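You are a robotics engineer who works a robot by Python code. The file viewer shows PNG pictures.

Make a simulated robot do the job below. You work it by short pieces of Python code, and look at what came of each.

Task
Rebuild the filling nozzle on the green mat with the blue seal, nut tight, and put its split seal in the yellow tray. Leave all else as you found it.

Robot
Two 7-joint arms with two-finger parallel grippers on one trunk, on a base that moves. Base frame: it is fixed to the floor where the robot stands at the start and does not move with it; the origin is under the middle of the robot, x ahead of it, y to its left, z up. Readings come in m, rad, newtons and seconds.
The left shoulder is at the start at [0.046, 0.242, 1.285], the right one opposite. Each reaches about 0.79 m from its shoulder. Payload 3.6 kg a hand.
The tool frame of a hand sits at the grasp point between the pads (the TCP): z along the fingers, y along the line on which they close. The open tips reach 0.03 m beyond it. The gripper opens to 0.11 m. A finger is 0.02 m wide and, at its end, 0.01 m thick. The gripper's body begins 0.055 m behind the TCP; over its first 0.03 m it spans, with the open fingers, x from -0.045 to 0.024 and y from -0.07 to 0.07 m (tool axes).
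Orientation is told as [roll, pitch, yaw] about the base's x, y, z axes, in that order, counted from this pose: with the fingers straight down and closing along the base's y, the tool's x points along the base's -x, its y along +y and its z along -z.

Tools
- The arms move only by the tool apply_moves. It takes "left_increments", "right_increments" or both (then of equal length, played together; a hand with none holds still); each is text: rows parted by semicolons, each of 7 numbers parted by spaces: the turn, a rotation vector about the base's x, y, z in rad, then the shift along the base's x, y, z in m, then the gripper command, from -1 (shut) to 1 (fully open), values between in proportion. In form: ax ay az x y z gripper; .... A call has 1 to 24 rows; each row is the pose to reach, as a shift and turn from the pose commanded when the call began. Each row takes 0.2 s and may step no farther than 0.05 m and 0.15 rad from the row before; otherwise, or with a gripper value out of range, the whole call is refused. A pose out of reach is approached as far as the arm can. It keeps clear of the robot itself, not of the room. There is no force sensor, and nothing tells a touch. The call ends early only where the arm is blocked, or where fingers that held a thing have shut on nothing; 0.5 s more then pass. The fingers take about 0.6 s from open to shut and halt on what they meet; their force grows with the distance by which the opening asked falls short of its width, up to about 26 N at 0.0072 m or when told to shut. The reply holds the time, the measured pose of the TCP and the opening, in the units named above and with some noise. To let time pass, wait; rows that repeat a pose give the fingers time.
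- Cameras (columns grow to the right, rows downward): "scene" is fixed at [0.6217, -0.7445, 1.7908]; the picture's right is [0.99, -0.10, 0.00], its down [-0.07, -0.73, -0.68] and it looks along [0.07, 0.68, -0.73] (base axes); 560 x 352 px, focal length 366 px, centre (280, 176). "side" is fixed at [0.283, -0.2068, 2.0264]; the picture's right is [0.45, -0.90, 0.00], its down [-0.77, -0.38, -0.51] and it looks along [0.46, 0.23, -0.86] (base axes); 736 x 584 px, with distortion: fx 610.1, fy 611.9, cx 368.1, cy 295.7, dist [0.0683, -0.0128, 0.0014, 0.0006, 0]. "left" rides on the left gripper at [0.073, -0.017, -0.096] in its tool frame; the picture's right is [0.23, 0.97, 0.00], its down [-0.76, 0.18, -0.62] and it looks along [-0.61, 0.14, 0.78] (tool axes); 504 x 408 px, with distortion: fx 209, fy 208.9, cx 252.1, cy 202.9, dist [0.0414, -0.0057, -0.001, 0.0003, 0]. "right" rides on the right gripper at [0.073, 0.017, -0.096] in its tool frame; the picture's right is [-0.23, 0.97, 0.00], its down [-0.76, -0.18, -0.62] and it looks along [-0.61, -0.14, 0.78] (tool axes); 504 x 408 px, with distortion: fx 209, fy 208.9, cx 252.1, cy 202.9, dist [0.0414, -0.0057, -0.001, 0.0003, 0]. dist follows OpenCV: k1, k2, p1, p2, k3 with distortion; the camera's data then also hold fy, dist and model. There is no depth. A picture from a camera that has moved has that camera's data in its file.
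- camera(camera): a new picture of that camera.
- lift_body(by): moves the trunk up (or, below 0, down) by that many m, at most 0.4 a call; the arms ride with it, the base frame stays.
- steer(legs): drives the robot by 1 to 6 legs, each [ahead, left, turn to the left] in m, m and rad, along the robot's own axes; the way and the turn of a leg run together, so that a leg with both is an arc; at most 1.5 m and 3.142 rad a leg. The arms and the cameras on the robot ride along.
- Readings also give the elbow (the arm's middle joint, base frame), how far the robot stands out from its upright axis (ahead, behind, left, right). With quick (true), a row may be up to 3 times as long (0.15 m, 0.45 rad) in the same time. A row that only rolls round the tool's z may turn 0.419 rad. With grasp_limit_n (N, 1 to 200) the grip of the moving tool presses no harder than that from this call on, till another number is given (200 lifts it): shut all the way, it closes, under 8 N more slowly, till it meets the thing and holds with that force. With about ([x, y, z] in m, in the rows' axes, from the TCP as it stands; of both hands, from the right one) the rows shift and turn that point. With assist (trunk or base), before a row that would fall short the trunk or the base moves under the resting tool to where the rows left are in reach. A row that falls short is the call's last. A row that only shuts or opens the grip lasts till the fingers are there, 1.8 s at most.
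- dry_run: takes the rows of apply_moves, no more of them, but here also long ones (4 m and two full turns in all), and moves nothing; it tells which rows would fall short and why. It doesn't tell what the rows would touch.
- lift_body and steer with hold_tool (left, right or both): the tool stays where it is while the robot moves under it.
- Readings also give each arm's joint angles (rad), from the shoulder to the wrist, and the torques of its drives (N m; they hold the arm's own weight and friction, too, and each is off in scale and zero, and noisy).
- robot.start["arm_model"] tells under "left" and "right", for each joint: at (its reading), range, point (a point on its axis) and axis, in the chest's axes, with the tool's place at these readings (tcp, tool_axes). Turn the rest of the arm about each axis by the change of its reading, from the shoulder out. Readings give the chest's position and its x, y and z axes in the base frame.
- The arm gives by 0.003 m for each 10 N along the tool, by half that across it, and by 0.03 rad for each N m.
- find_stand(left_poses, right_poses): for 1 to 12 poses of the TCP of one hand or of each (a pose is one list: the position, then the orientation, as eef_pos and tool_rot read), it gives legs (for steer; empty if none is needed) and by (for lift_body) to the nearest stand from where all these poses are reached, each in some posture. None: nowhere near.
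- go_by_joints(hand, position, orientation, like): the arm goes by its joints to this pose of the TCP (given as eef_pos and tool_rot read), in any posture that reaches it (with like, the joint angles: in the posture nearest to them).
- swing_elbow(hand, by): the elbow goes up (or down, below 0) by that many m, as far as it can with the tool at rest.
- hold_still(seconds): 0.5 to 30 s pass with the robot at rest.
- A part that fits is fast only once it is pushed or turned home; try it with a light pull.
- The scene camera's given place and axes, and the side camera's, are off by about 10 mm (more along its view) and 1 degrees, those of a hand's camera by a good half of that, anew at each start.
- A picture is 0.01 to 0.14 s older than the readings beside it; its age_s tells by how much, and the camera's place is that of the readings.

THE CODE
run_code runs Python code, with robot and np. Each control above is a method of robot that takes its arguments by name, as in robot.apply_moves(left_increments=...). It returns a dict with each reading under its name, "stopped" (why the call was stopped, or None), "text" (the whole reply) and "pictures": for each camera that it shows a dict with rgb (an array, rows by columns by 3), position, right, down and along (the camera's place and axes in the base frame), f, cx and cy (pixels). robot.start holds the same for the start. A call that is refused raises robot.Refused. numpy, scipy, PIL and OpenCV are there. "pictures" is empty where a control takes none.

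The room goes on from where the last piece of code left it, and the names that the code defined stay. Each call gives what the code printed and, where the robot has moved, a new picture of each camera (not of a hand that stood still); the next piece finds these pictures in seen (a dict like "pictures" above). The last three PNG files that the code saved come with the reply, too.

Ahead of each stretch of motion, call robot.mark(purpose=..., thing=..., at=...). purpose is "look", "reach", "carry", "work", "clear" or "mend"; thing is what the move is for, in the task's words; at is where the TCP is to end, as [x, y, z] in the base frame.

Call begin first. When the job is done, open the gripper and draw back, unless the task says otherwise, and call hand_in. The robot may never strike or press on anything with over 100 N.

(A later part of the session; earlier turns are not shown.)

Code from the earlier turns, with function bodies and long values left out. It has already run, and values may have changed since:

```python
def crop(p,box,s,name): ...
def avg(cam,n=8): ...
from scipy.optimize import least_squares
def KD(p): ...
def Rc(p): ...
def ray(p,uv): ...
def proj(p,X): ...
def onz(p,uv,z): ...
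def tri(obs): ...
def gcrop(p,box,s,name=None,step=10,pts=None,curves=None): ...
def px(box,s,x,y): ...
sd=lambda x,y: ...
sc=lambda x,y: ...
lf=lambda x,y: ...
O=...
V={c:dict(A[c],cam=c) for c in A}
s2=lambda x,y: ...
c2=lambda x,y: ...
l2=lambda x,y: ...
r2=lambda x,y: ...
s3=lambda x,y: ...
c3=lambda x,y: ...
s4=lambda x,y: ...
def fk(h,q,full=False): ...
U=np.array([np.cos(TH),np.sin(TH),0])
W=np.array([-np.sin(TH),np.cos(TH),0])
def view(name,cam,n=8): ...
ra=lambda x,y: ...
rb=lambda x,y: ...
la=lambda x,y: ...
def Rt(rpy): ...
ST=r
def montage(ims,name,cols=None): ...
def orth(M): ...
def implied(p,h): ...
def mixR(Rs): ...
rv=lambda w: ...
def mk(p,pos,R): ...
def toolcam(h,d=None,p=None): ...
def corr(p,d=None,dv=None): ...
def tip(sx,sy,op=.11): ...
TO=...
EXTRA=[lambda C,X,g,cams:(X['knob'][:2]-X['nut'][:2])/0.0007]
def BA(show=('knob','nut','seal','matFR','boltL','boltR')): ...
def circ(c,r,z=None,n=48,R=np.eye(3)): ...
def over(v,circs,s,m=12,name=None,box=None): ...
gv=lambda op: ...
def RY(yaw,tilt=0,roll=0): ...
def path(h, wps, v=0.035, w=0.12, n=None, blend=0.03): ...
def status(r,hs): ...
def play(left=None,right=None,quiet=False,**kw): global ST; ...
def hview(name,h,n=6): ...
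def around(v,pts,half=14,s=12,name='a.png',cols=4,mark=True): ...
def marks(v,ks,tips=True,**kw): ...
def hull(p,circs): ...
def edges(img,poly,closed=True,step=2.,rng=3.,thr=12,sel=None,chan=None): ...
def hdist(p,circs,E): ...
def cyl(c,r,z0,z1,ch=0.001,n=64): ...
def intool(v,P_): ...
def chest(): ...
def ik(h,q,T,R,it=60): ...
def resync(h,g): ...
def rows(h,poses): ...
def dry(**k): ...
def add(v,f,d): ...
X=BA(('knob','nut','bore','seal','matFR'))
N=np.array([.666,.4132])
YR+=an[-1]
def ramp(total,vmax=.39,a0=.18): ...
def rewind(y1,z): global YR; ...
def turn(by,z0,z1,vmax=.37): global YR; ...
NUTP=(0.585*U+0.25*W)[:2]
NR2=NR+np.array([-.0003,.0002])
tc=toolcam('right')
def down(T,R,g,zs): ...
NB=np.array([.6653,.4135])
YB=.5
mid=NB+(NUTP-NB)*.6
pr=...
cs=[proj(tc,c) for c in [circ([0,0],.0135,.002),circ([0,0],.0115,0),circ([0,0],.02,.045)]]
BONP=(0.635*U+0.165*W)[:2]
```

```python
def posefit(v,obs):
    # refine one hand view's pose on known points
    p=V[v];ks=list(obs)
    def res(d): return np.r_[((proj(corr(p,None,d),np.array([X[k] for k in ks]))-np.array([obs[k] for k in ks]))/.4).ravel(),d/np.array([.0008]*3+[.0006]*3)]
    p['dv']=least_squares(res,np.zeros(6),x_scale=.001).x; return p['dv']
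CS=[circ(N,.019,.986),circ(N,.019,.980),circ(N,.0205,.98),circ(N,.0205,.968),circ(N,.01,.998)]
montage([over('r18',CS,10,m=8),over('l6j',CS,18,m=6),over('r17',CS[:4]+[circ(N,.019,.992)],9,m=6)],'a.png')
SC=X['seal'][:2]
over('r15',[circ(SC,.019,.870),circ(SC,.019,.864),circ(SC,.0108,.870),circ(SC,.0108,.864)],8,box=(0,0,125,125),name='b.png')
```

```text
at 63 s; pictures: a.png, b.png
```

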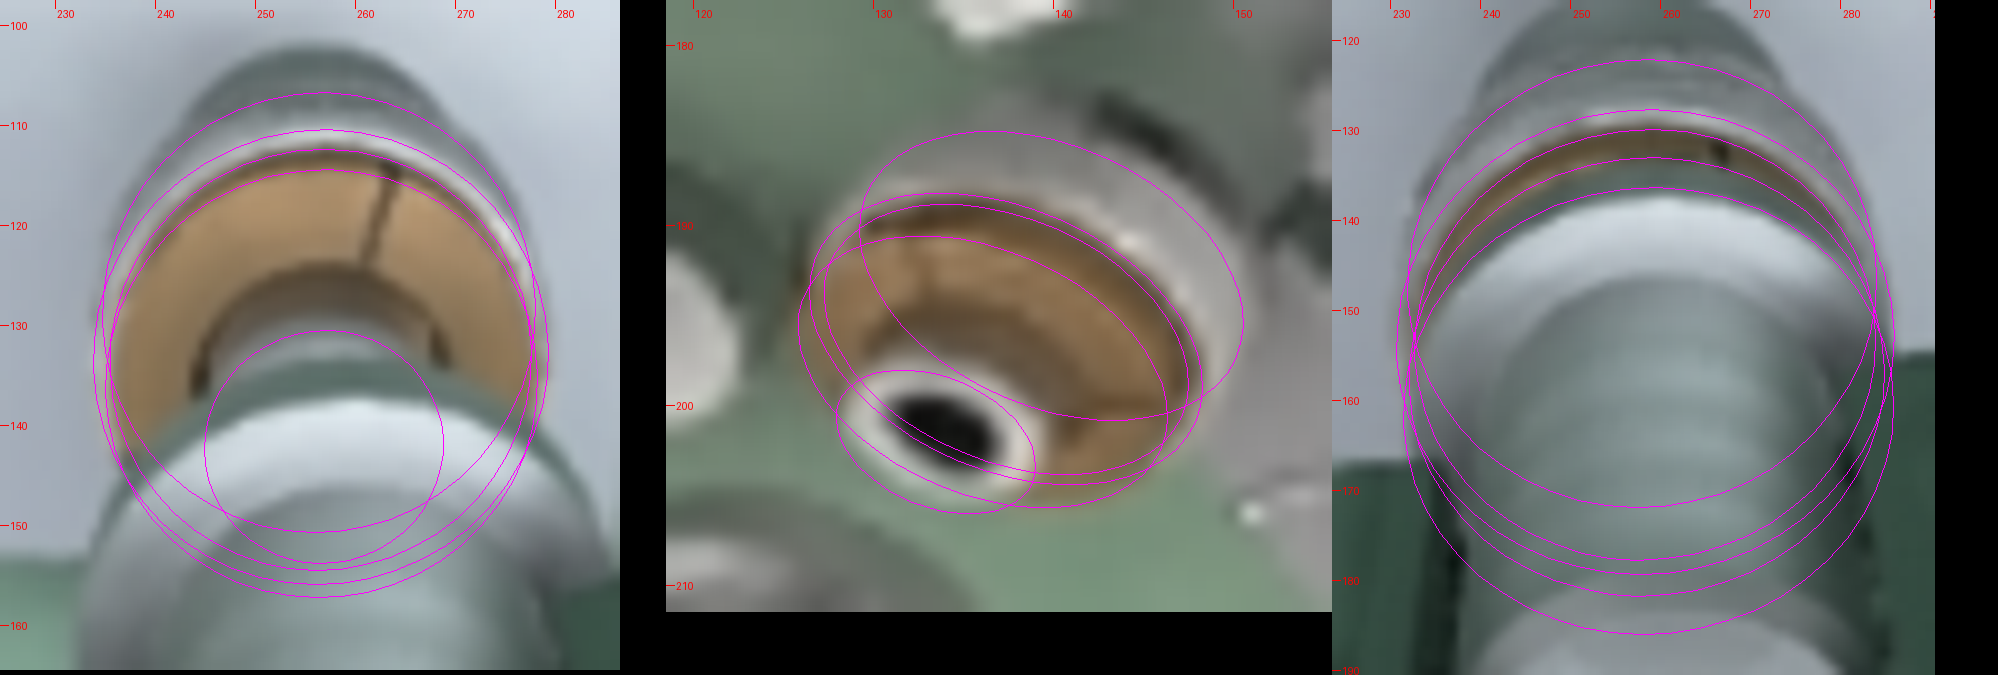

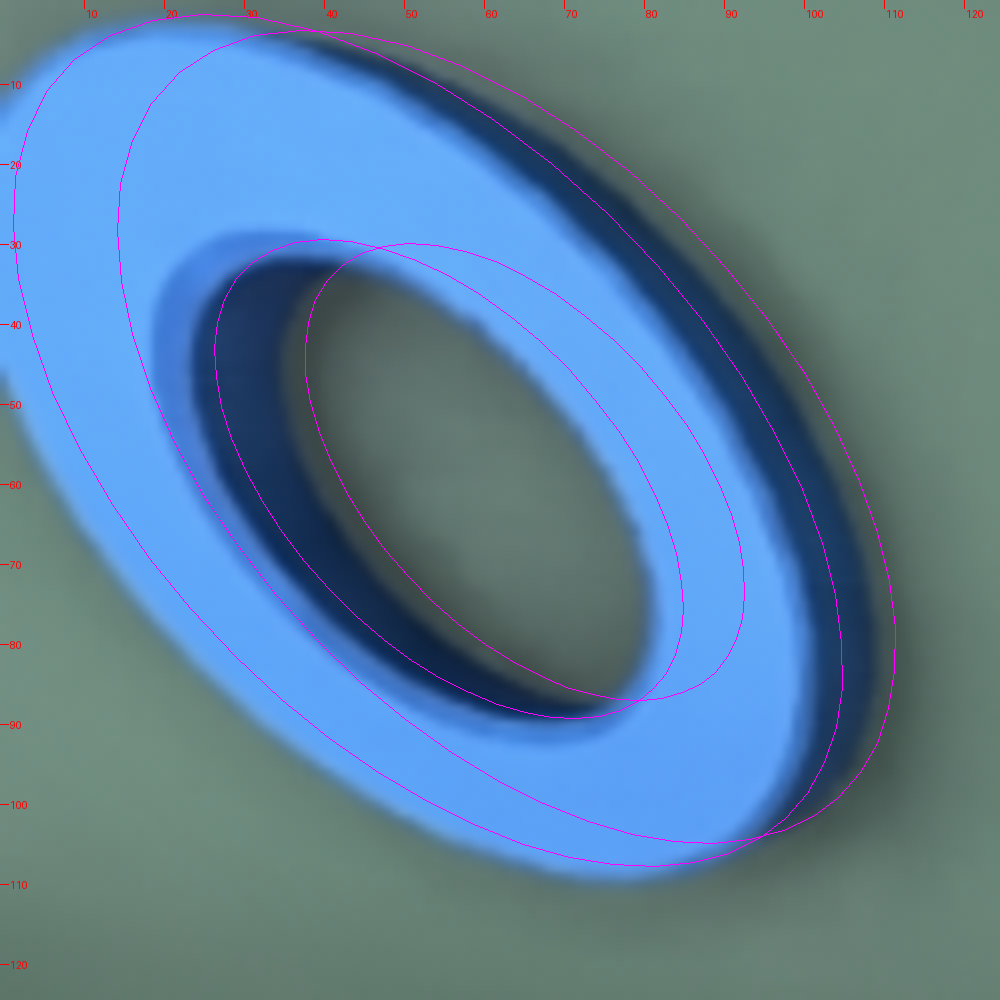

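```python
mid=NB+(BONP-NB)*.75
pr=path('right',[(np.r_[mid,1.075],None,None),(np.r_[BONP,1.01],None,None),(np.r_[BONP,.924],None,None)],v=.035)+down(BONP,RY(YB),-1,[.917,.9135])
assert dry(right=pr); play(right=pr)
hview('r19','right')
gcrop(V['r19'],(210,95,315,230),5.5,'a.png',curves=cs)
```

```text
every row is in reach
right t 65.5 cmd [0.5785 0.3095 0.9135] dT mm [-0.   0.6  0.7] dR [-0.004  0.003 -0.002] rot [-0.002, 0.004, 0.498] op 0.026 
  q [1.543, 0.246, -2.047, 1.681, -2.096, 1.285, -2.253] tau [16.1, 1.04, 6.69, 0.77, -0.02, 0.03, -0.06] chest [0.207, 0.2603, 1.2882]
r19 implied-cmd [-0.   0.3 -1. ] [-0.0031  0.0013 -0.0049]
at 66 s; pictures: scene, right, side, a.png
```

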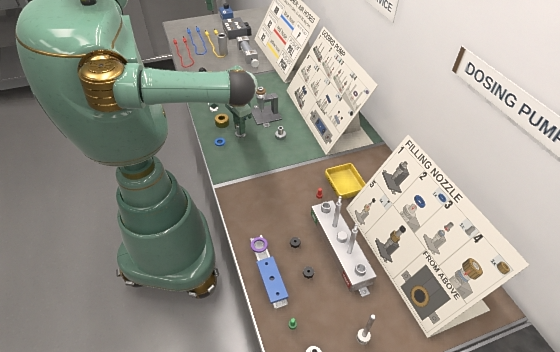

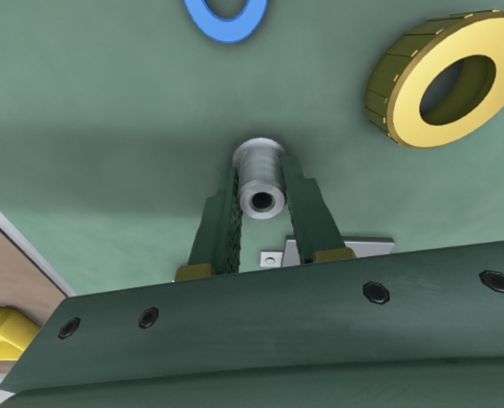

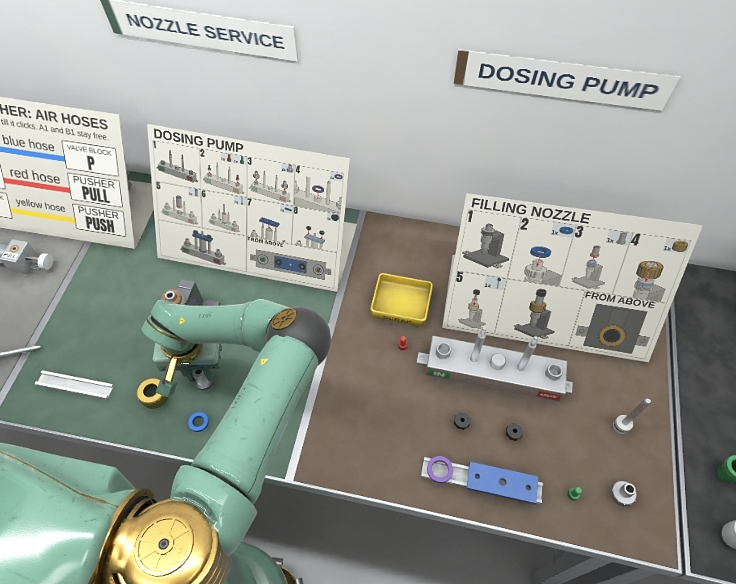

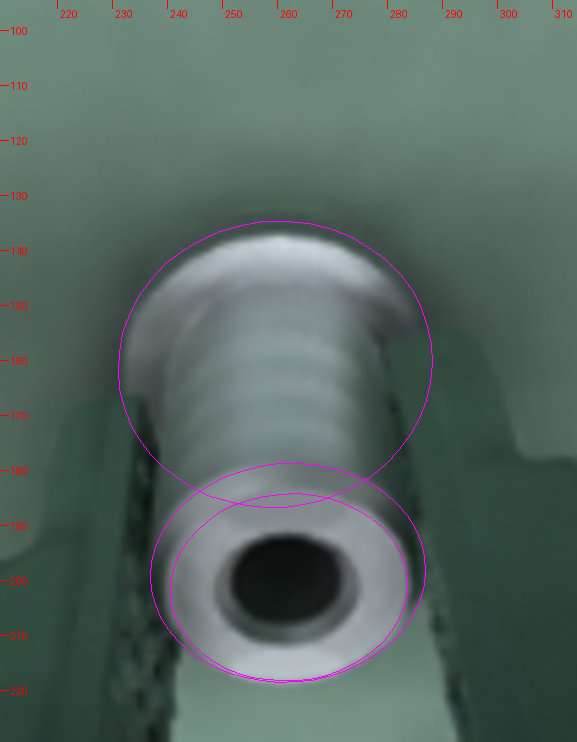

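```python
play(right=[(np.r_[BONP,.9125],RY(YB),-1),(np.r_[BONP,.9125],RY(YB),gv(.045))])
hview('r20','right')
robot.mark(purpose='reach',thing='split seal',at=[float(NB[0]),float(NB[1]),1.009])
mid=NB+(BONP-NB)*.7
pr=path('right',[(np.r_[BONP,.99],None,None),(np.r_[mid,1.055],None,gv(.056)),(np.r_[NB,1.06],None,None),(np.r_[NB,1.028],None,None)],v=.04,blend=.02)+down(NB,RY(YB),gv(.052),[1.014,1.0095])
assert dry(right=pr); play(right=pr)
hview('r21','right');V['l6k']=dict(V['l6'],rgb=avg('left')['rgb'])
cs2=[proj(tc,c) for c in [circ([0,0],.019,.0235),circ([0,0],.019,.0305),circ([0,0],.021,.0305),circ([0,0],.009,.0125)]]
montage([gcrop(V['r20'],(210,95,315,230),5.5,curves=cs),gcrop(V['r21'],(205,110,315,220),8,curves=cs2),gcrop(V['l6k'],(110,165,165,220),10)],'a.png',3)
```

```text
right t 66.2 cmd [0.5785 0.3095 0.9125] dT mm [ 0.5  0.3 -0.7] dR [-0.004  0.003 -0.002] rot [-0.002, 0.004, 0.498] op 0.0452 
  q [1.541, 0.246, -2.049, 1.679, -2.096, 1.281, -2.253] tau [14.42, 0.95, 6.16, 0.56, 0.09, 0.05, -0.14] chest [0.2069, 0.2603, 1.2883]
r20 implied-cmd [-0.5  0.3  0.6] [-0.0021  0.0002 -0.0043]
every row is in reach
right t 68.8 cmd [0.6653 0.4135 1.0095] dT mm [1.8 0.5 0.4] dR [ 0.     0.001 -0.002] rot [0.001, 0.001, 0.498] op 0.0523 
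  q [1.662, -0.063, -1.93, 1.059, -1.808, 1.504, -2.747] tau [16.84, 1.12, 5.99, -1.23, 0.07, 0.01, -0.1] chest [0.2068, 0.2616, 1.286]
r21 implied-cmd [ 1.8  0.2 -0.7] [0.0017 0.0013 0.0003]
at 69 s; pictures: scene, right, side
```

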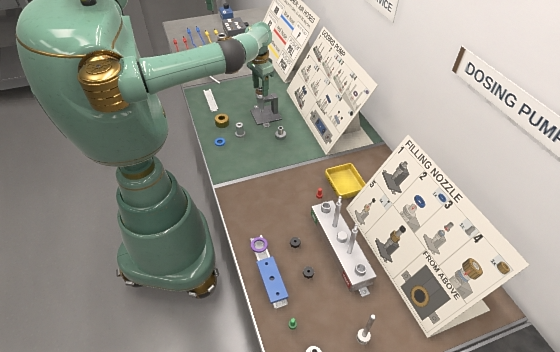

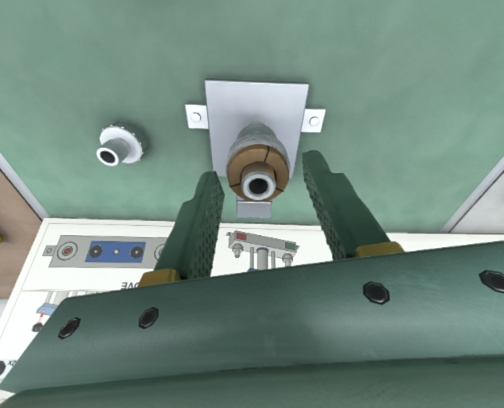

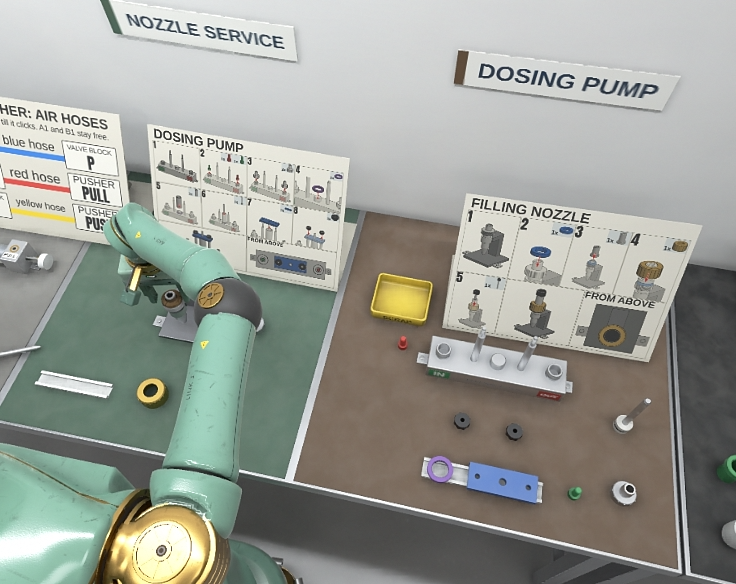

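```python
montage([gcrop(V['r21'],(205,110,315,220),8,curves=cs2),gcrop(V['l6k'],(110,165,165,220),14)],'a.png')
montage([gcrop(V['r19'],(220,125,305,230),7,curves=cs),gcrop(V['r20'],(220,125,305,230),7,curves=cs)],'b.png')
f=marks('r21',['port','boltR','boltL','cFR','cFL','shBL','shBR'],name='c.png')
```

```text
at 69 s; pictures: a.png, b.png, c.png
```

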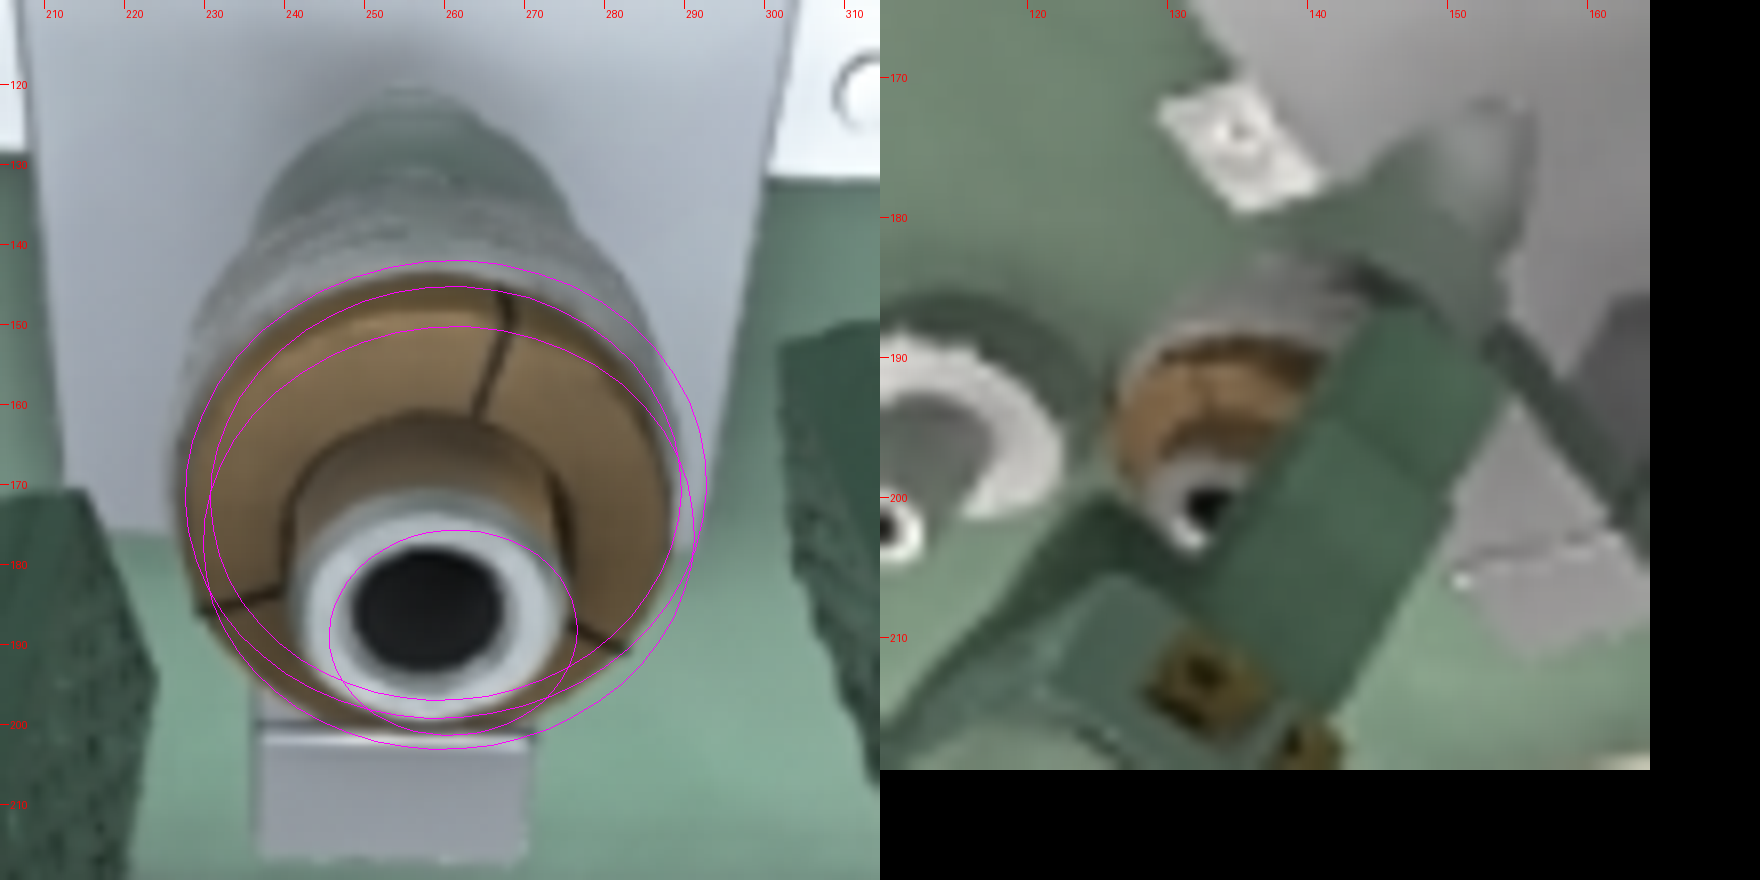

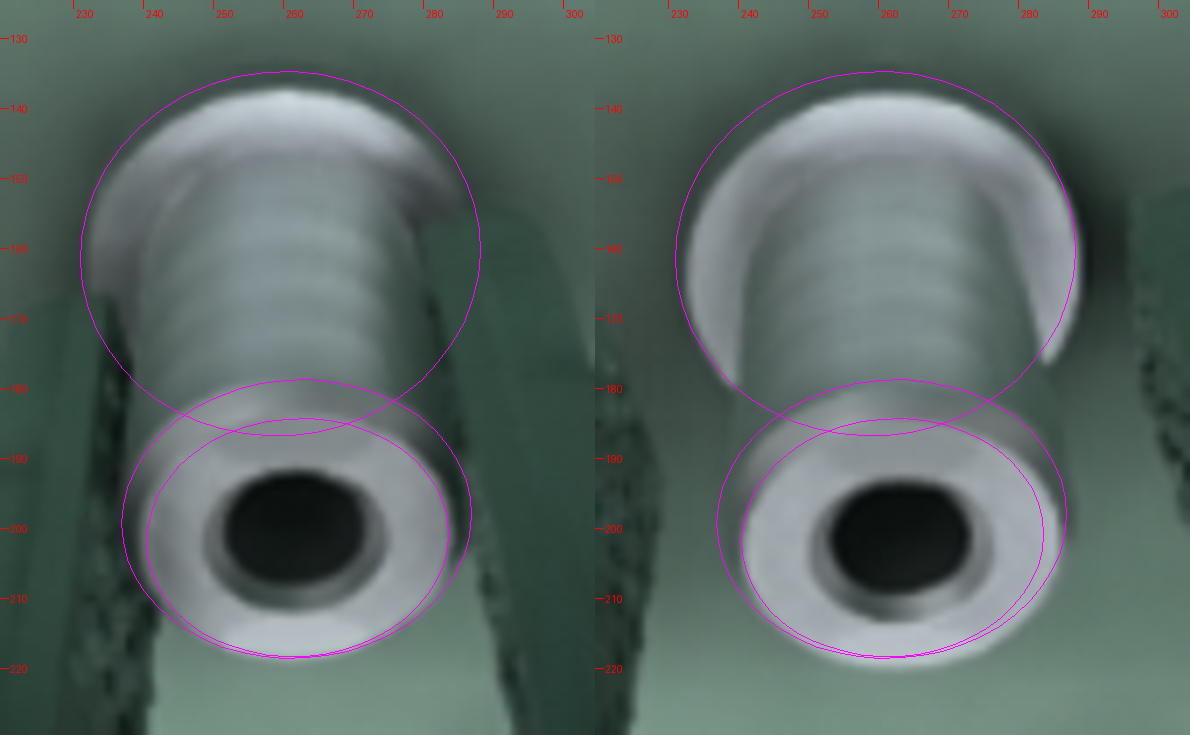

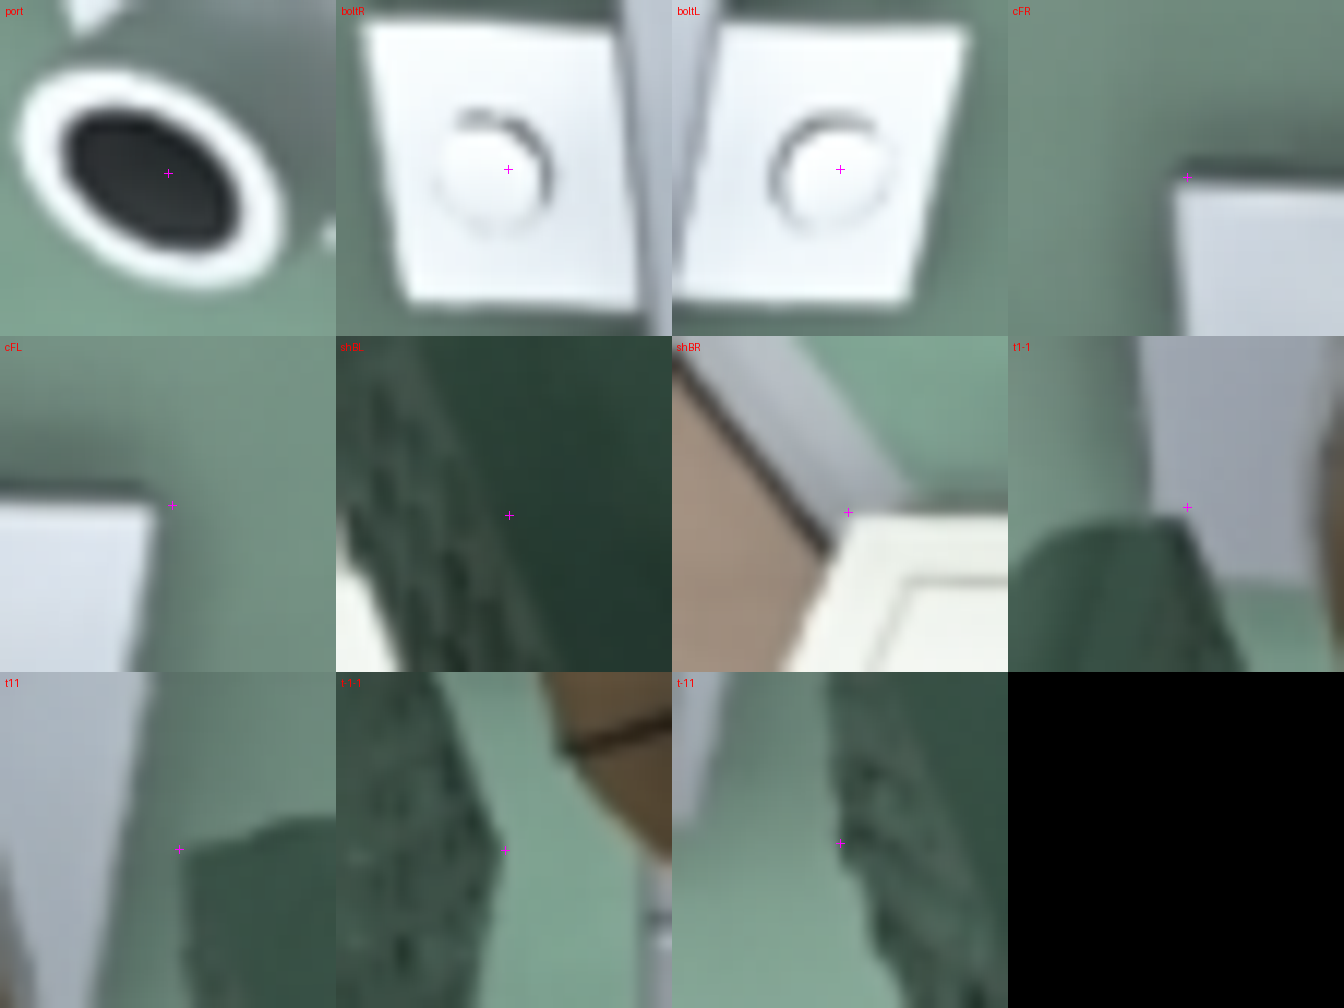

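```python
add('r21',f,{'port':(151,180),'boltR':(490,178),'boltL':(836,179),'cFR':(1173,182),'cFL':(156,502),'shBR':(849,514)})
for k,(sx,sy),xy in [('t1-1',(1,-1),(1186,518)),('t11',(1,1),(180,856)),('t-1-1',(-1,-1),(507,850)),('t-11',(-1,1),(840,856))]: TO.append(('right',tip(sx,sy,.0522),f(k,*xy)))
O['spig']={'r21':px((205,110),8,427,616),'l6':px((95,160),9,1616-1260,376)}
O['crack']={'r21':px((205,110),8,630,654),'l6':px((95,160),9,1722-1260,366)}
EXTRA.append(lambda C,X,g,cams:(X['knob'][:2]-X['spig'][:2])/0.0003)
X=BA(('knob','nut','bore','seal','matFR','spig','crack'))
print(intool('r21',X['spig']),intool('r21',X['crack']))
c=intool('r21',X['spig'])
for zt,zb in[(.0235,.0305)]:
    cs2=[proj(toolcam('right'),q) for q in [circ(c,.018,zt),circ(c,.019,zt+.001),circ(c,.019,zb-.001),circ(c,.0108,zt),circ(c,.009)]]
gcrop(V['r21'],(215,130,300,210),12,'a.png',curves=cs2)
```

```text
scene [-0.0137 -0.0027  0.0016  0.0053  0.0072 -0.0073] +- [0.0026 0.0025 0.0023 0.0032 0.0036 0.0032] 
side [-0.0041  0.0016  0.0092  0.0011 -0.0003  0.0046] +- [0.0025 0.0022 0.0011 0.0028 0.0032 0.0026] 
left [-0.0062 -0.0006 -0.0039  0.0024  0.0001 -0.0043] +- [0.0011 0.0009 0.0009 0.0002 0.0014 0.0018] [0.4 0.4 0.5 0.3 0.2 0.1 0.3 0.4 0.2 0.1 0.2]
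right [ 0.0071  0.0075 -0.0067 -0.0061 -0.0001  0.01  ] +- [0.0011 0.0009 0.0009 0.0001 0.0014 0.0018] [0.3 0.1 0.3 0.5 0.2 0.2 0.8 0.2 0.2 0.3 0.2 0.7 0.4 0.2 0.9]
{'wx': (0.0098, 0.0001), 'dg': (0.0007, 0.0002), 'zt': (0.0286, 0.0022), 's1x': (0.0233, 0.0004), 's1y': (0.0251, 0.0002), 's1z': (-0.0656, 0.0022), 's2y': (0.0458, 0.0004), 'kr': (0.0168, 0.0001), 'kh': (0.0186, 0.0007)}
left [-0.0006 -0.0005  0.0002  0.0001 -0.0002  0.0002]
right [ 0.0006 -0.0004  0.0003 -0.0001  0.0003  0.0019]
r1 [-0.0005 -0.0002 -0.0003  0.     -0.      0.0001]
l1 [-0.0001 -0.0003  0.      0.0003  0.0001  0.0004]
l2 [ 0.      0.0006 -0.     -0.0007 -0.0015 -0.0001]
l3 [-0.0004 -0.0002  0.0001  0.0006 -0.0013 -0.0002]
l5 [ 0.0008  0.0005 -0.0001 -0.0005  0.0004 -0.0004]
r2 [ 0.0005 -0.0005 -0.      0.0007  0.0004 -0.0006]
l6 [-0.0001  0.0001  0.0003 -0.0002 -0.0001  0.0003]
r3 [-0.     -0.0002 -0.      0.      0.0002 -0.0005]
r21 [-0.      0.     -0.0002 -0.0003  0.0009 -0.0003]
knob [0.666  0.4129 1.0547] [0.0004 0.0003 0.0023] {'r1': 0.1, 'scene': 0.2, 'side': 0.4}
nut [0.6661 0.4129 0.9965] [0.0007 0.0006 0.0025] {'r1': 0.2, 'scene': 0.4, 'side': 0.0}
seal [0.501  0.2705 0.8714] [0.0005 0.0005 0.0024] {'left': 0.1, 'r1': 0.2, 'r2': 0.2, 'l6': 0.3, 'scene': 0.3, 'side': 0.1}
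matFR [0.4813 0.0666 0.8616] [0.0006 0.0007 0.0024] {'left': 0.4, 'right': 0.5, 'r1': 0.8, 'r2': 0.4, 'scene': 0.8, 'side': 0.6}
bore [0.6661 0.4131 1.0358] [0.0004 0.0004 0.0023] {'l5': 0.2, 'r2': 0.4, 'l6': 0.3, 'r3': 0.1}
spig [0.6661 0.4127 0.9953] [0.0005 0.0004 0.0024] {'l6': 0.0, 'r21': 0.2}
crack [0.6703 0.4311 0.9872] [0.0007 0.0005 0.0024] {'l6': 0.2, 'r21': 0.1}
[ 0.0015 -0.0015  0.0137] [-0.011   0.0126  0.0219]
at 69 s; pictures: a.png
```

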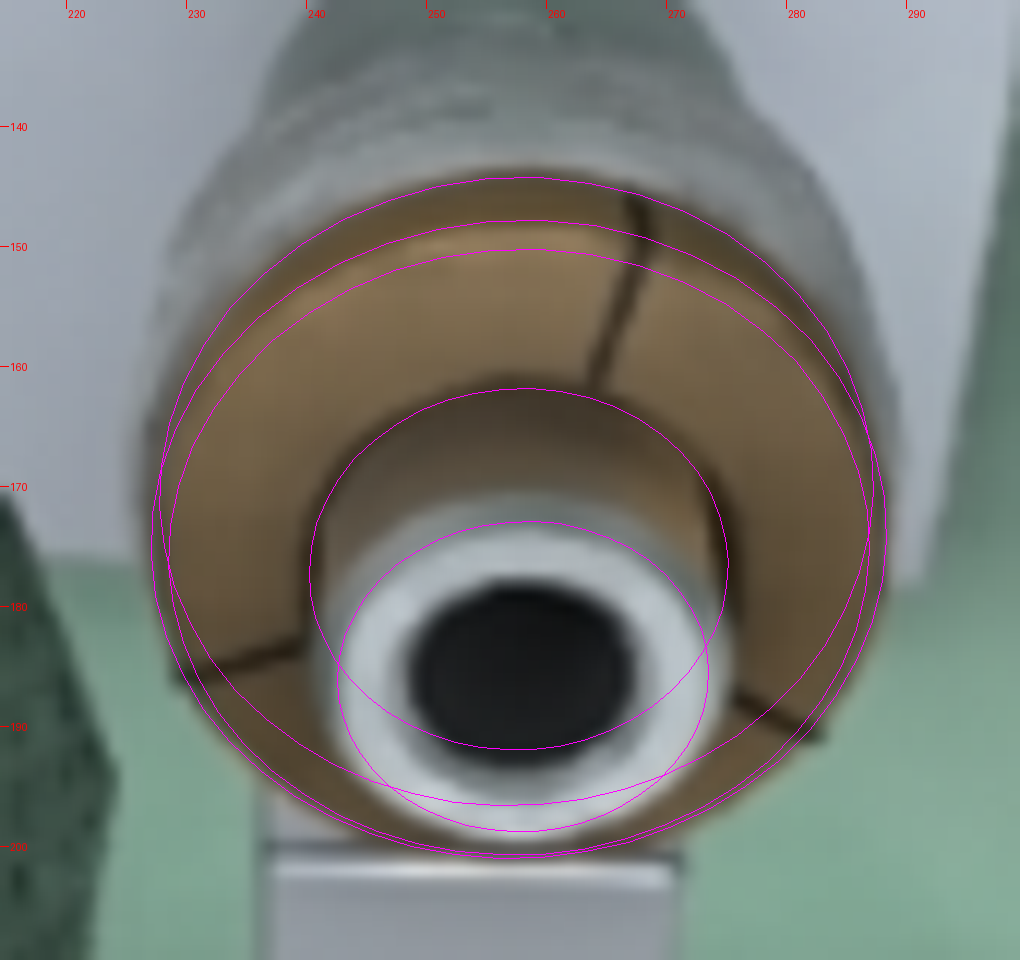

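```python
tc=toolcam('right')
NS=NB+(RY(YB)@np.array([.0012,-.0014,0]))[:2]
TR=(X['trayBL']+X['trayFR'])/2;print(TR,X['trayFL'])
RT=RY(.15,.45);TT=np.r_[TR[:2]-.008*U[:2],.884]-RT@np.array([0,0,.027]);print(TT)
play(right=[(np.r_[NS,1.0095],RY(YB),gv(.046)),(np.r_[NS,1.0095],RY(YB),-1)])
hview('r22','right')
if ST['right_opening']<.0395:
    robot.mark(purpose='carry',thing='split seal',at=TT.tolist())
    play(right=down(NS,RY(YB),-1,[1.012,1.017,1.025,1.037,1.047]))
    hview('r23','right');V['l6m']=dict(V['l6'],rgb=avg('left')['rgb'])
    montage([gcrop(V['r22'],(210,105,315,215),6),gcrop(V['r23'],(210,105,315,215),6),gcrop(V['l6m'],(100,165,165,230),10)],'b.png')
    pr=path('right',[(np.r_[.72,.28,1.055],RY(.38,.1),None),(TT+[-.03,.02,.1],RT,None),(TT+[0,0,.012],None,None)],v=.035)+[(TT,RT,-1)]
    print(len(pr));dry(right=pr)
```

```text
[0.92   0.0248 0.8895] [0.8622 0.0703 0.8864]
[0.9007 0.0211 0.9083]
right t 69.9 cmd [0.6649 0.4117 1.0095] dT mm [0.3 1.7 0.3] dR [ 0.003  0.001 -0.   ] rot [0.003, 0.0, 0.5] op 0.036 
  q [1.663, -0.051, -1.93, 1.08, -1.81, 1.499, -2.735] tau [17.16, 1.43, 5.58, -1.32, 0.24, 0.23, -0.14] chest [0.2071, 0.2616, 1.2859]
r22 implied-cmd [ 1.   0.1 -1. ] [0.0023 0.0002 0.0003]
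right t 71.4 cmd [0.6649 0.4117 1.047 ] dT mm [ 0.3 -0.7 -0.6] dR [ 0.002  0.002 -0.   ] rot [0.003, 0.001, 0.5] op 0.036 
  q [1.74, -0.033, -1.911, 1.124, -1.784, 1.557, -2.749] tau [17.3, 1.62, 5.97, -1.39, 0.04, 0.05, -0.11] chest [0.2069, 0.2615, 1.286]
r23 implied-cmd [-1.  -0.6 -0.2] [ 0.0026  0.0027 -0.0028]
18
every row is in reach
at 71 s; pictures: scene, right, side, b.png
```

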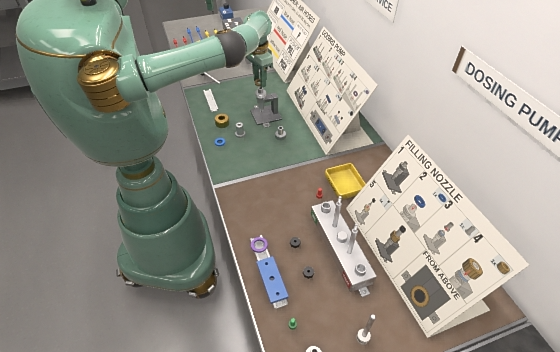

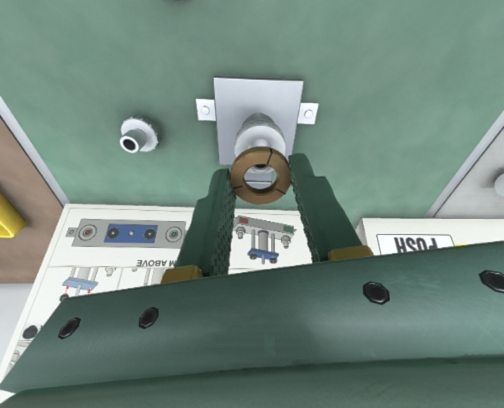

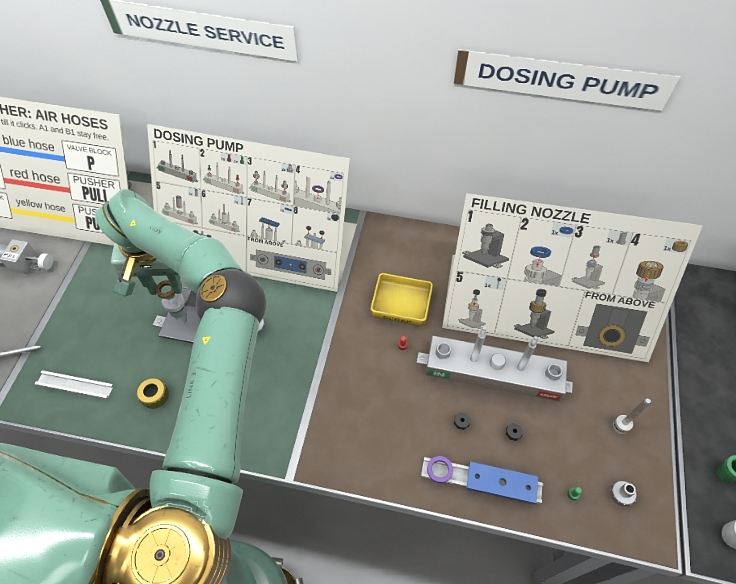

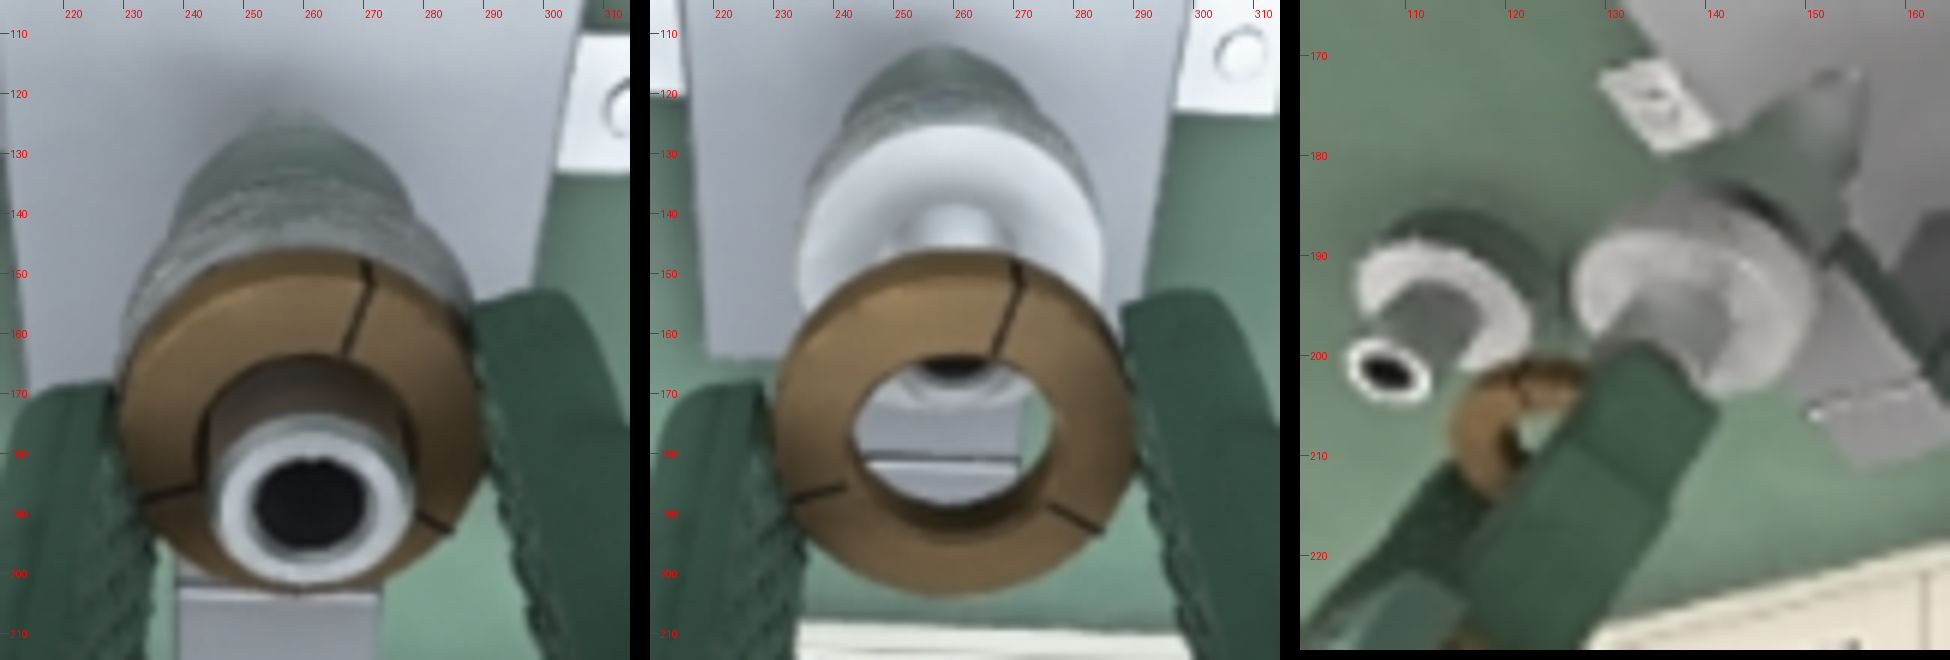

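```python
play(right=pr)
hview('r24','right');s=view('tmp','side',3)
gcrop(s,(330,240,470,380),6,'a.png')
```

```text
right t 75.5 cmd [0.9007 0.0211 0.9083] dT mm [ 1.5 -1.1 -0.1] dR [0.    0.003 0.003] rot [0.001, -0.447, 0.153] op 0.036 
  q [1.37, 0.648, -1.847, 0.813, -1.803, 0.782, -2.976] tau [17.66, 3.44, 4.38, -1.1, -0.07, -0.23, -0.1] chest [0.2069, 0.2613, 1.286]
r24 implied-cmd [ 1.9 -1.  -1.3] [0.0013 0.0017 0.001 ]
at 75 s; pictures: scene, right, side, a.png
```

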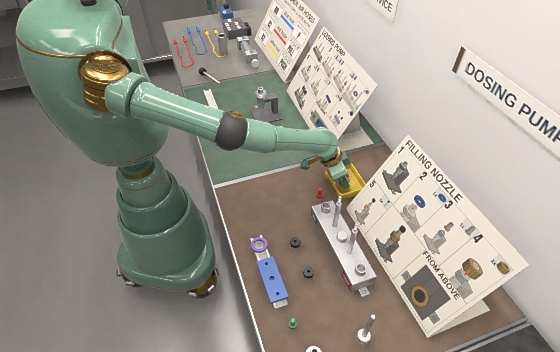

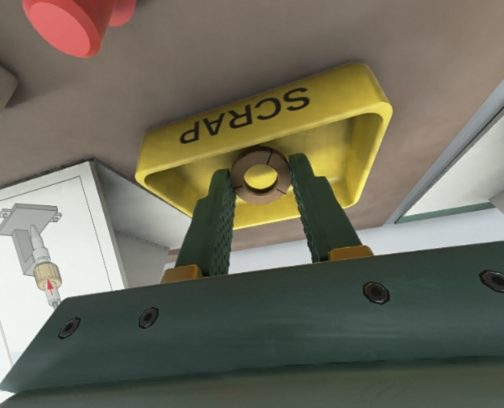

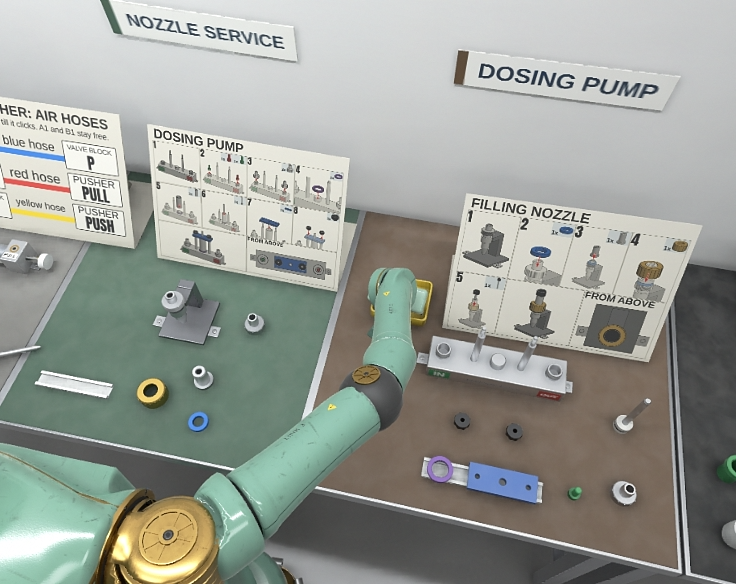

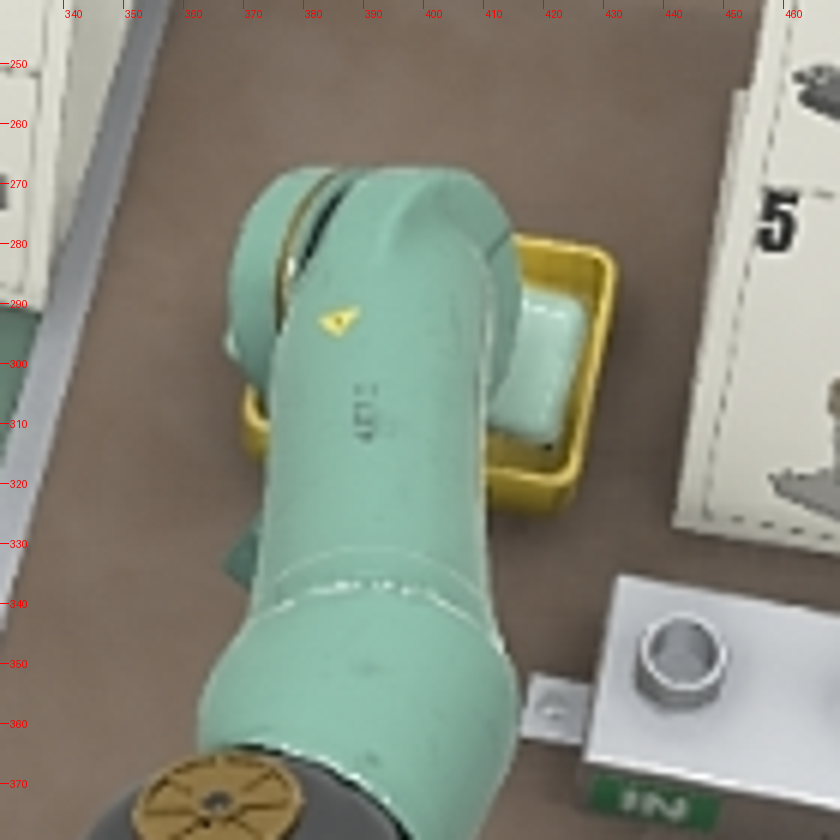

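```python
SC=X['seal'][:2].copy()
robot.mark(purpose='clear',thing='split seal',at=(TT+[-.02,.005,.08]).tolist())
play(right=[(TT,RT,gv(.054))],quiet=True)
robot.mark(purpose='reach',thing='blue seal',at=[float(SC[0]),float(SC[1]),.895])
pr=path('right',[(TT+[-.025,.005,.09],None,None),(np.r_[SC+[.03,-.025],.995],RY(YB),None),(np.r_[SC,.95],None,None),(np.r_[SC,.908],None,None)],v=.042)
assert dry(right=pr);play(right=pr)
hview('r25','right');s=view('tmp','side',3)
def ring(c,z,sg=1): return [circ(c,.018,z),circ(c,.019,z+sg*.001),circ(c,.019,z+sg*.0065),circ(c,.018,z+sg*.0075)]
def fitring(v,c0,zs=.001,sel=None):
    p=toolcam(V[v]['cam']);x=np.array(c0,float)
    for rng in(6,2):
        E=edges(V[v]['rgb'],hull(p,ring(x,x[2]))[0],rng=rng,chan=[-.5,-.5,1],thr=4,sel=sel)
        x=least_squares(lambda x:np.r_[hdist(p,ring(x,x[2]),E)/1.5,(x[2]-c0[2])/zs],x,x_scale=.001,loss='soft_l1',f_scale=.5).x
    print('ring in tool',x,np.std(hdist(p,ring(x,x[2]),E)),np.mean(hdist(p,ring(x,x[2]),E)),len(E));return x,E
c0=intool('r25',X['seal']);print(c0)
x,E=fitring('r25',c0)
montage([gcrop(V['r25'],(215,115,305,205),9,curves=[proj(tc,q) for q in ring(x,x[2])[::2]+[circ(x,.0108)]],pts=E),gcrop(s,(350,250,460,360),6)],'a.png')
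```

```text
every row is in reach
right t 79.6 cmd [0.501  0.2705 0.908 ] dT mm [1.4 1.  0. ] dR [0.001 0.002 0.001] rot [0.002, 0.001, 0.501] op 0.0538 
  q [1.489, 0.339, -2.059, 2.004, -2.344, 1.367, -2.002] tau [12.84, 1.38, 5.81, 1.75, -0.02, -0.01, -0.08] chest [0.2068, 0.2613, 1.286]
r25 implied-cmd [0.4 0.8 2.4] [-0.0002  0.0027 -0.0009]
[ 0.0012 -0.0004  0.0378]
ring in tool [-0.0008 -0.0006  0.0383] 0.7241815448499915 -0.1076945540406711 86
at 80 s; pictures: scene, right, side, a.png
```

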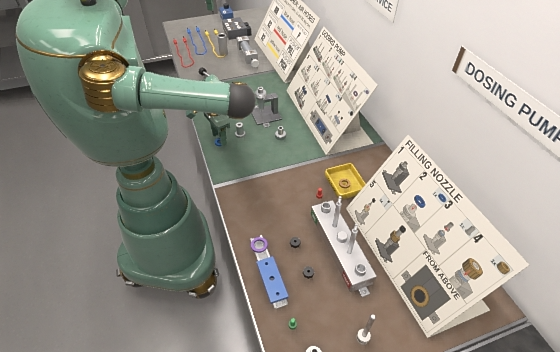

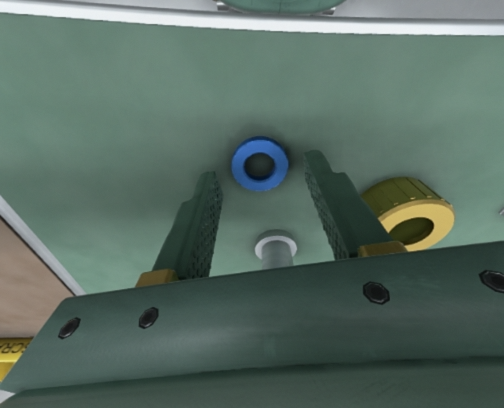

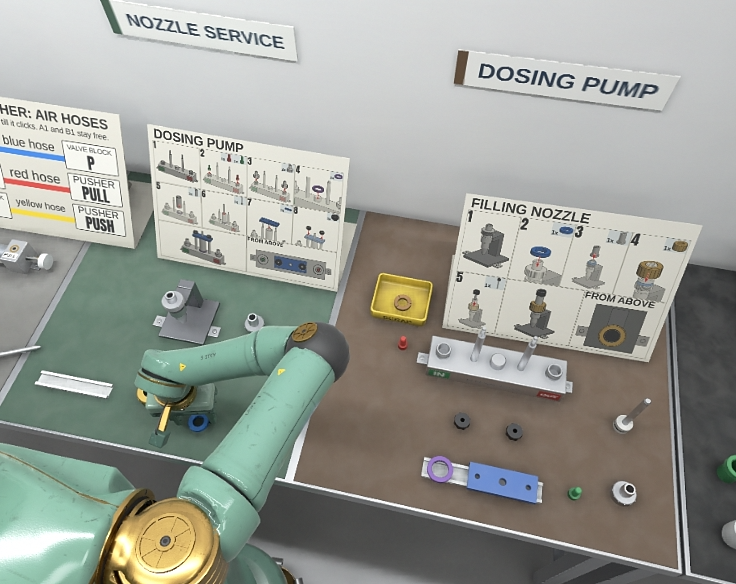

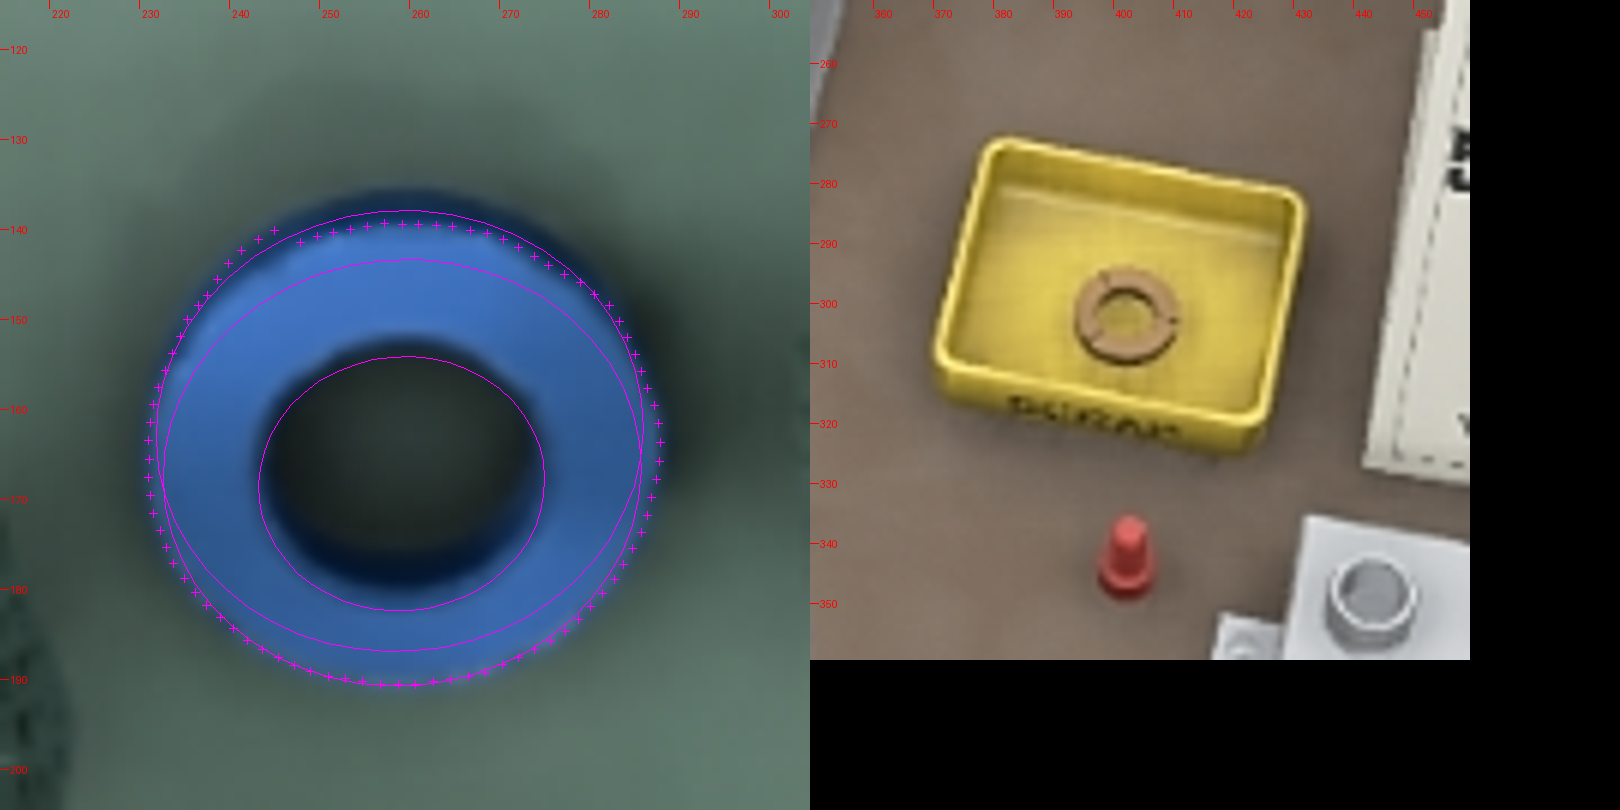

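```python
SG=SC+(RY(YB)@np.array([.0003,-.0005,0]))[:2]
play(right=down(SG,RY(YB),gv(.05),[.898,.8945])+down(SG,RY(YB),-1,[.8945]))
hview('r26','right')
assert .033<ST['right_opening']<.04
robot.mark(purpose='carry',thing='blue seal',at=[float(NB[0]),float(NB[1]),1.009])
NT=np.array([.6649,.4124])
mid=NT+(SG-NT)*.55
pr=path('right',[(np.r_[SG,.975],None,None),(np.r_[mid,1.05],None,None),(np.r_[NT,1.06],None,None),(np.r_[NT,1.034],None,None)],v=.033,blend=.02)
assert dry(right=pr);play(right=pr)
hview('r27','right');V['l6n']=dict(V['l6'],rgb=avg('left')['rgb'])
montage([gcrop(V['r23'],(210,105,315,215),6),gcrop(V['r26'],(210,105,315,215),6),gcrop(V['r27'],(210,105,315,215),6),gcrop(V['l6n'],(100,165,165,230),9.6)],'a.png',2)
f=marks('r27',['port','boltR','boltL','cFR','cFL','shBR'],tips=False,name='b.png')
```

```text
right t 81.0 cmd [0.501  0.2699 0.8945] dT mm [ 0.1  1.4 -0.4] dR [0.    0.004 0.001] rot [0.002, 0.003, 0.501] op 0.0366 
  q [1.459, 0.332, -2.075, 1.972, -2.361, 1.344, -2.0] tau [12.64, 0.02, 5.6, 1.68, 0.2, 0.01, -0.16] chest [0.2068, 0.2614, 1.286]
r26 implied-cmd [ 0.5 -0.  -0.9] [-0.0008  0.0036  0.0015]
every row is in reach
right t 83.8 cmd [0.6649 0.4124 1.034 ] dT mm [ 0.  -0.2 -0.7] dR [0.001 0.004 0.002] rot [0.003, 0.003, 0.502] op 0.0366 
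  q [1.696, -0.037, -1.892, 1.105, -1.829, 1.559, -2.752] tau [16.8, 1.81, 5.6, -1.16, 0.0, -0.02, -0.13] chest [0.2068, 0.2614, 1.286]
r27 implied-cmd [-0.  -0.2 -1.2] [0.0008 0.004  0.0017]
at 84 s; pictures: scene, right, side, a.png, b.png
```

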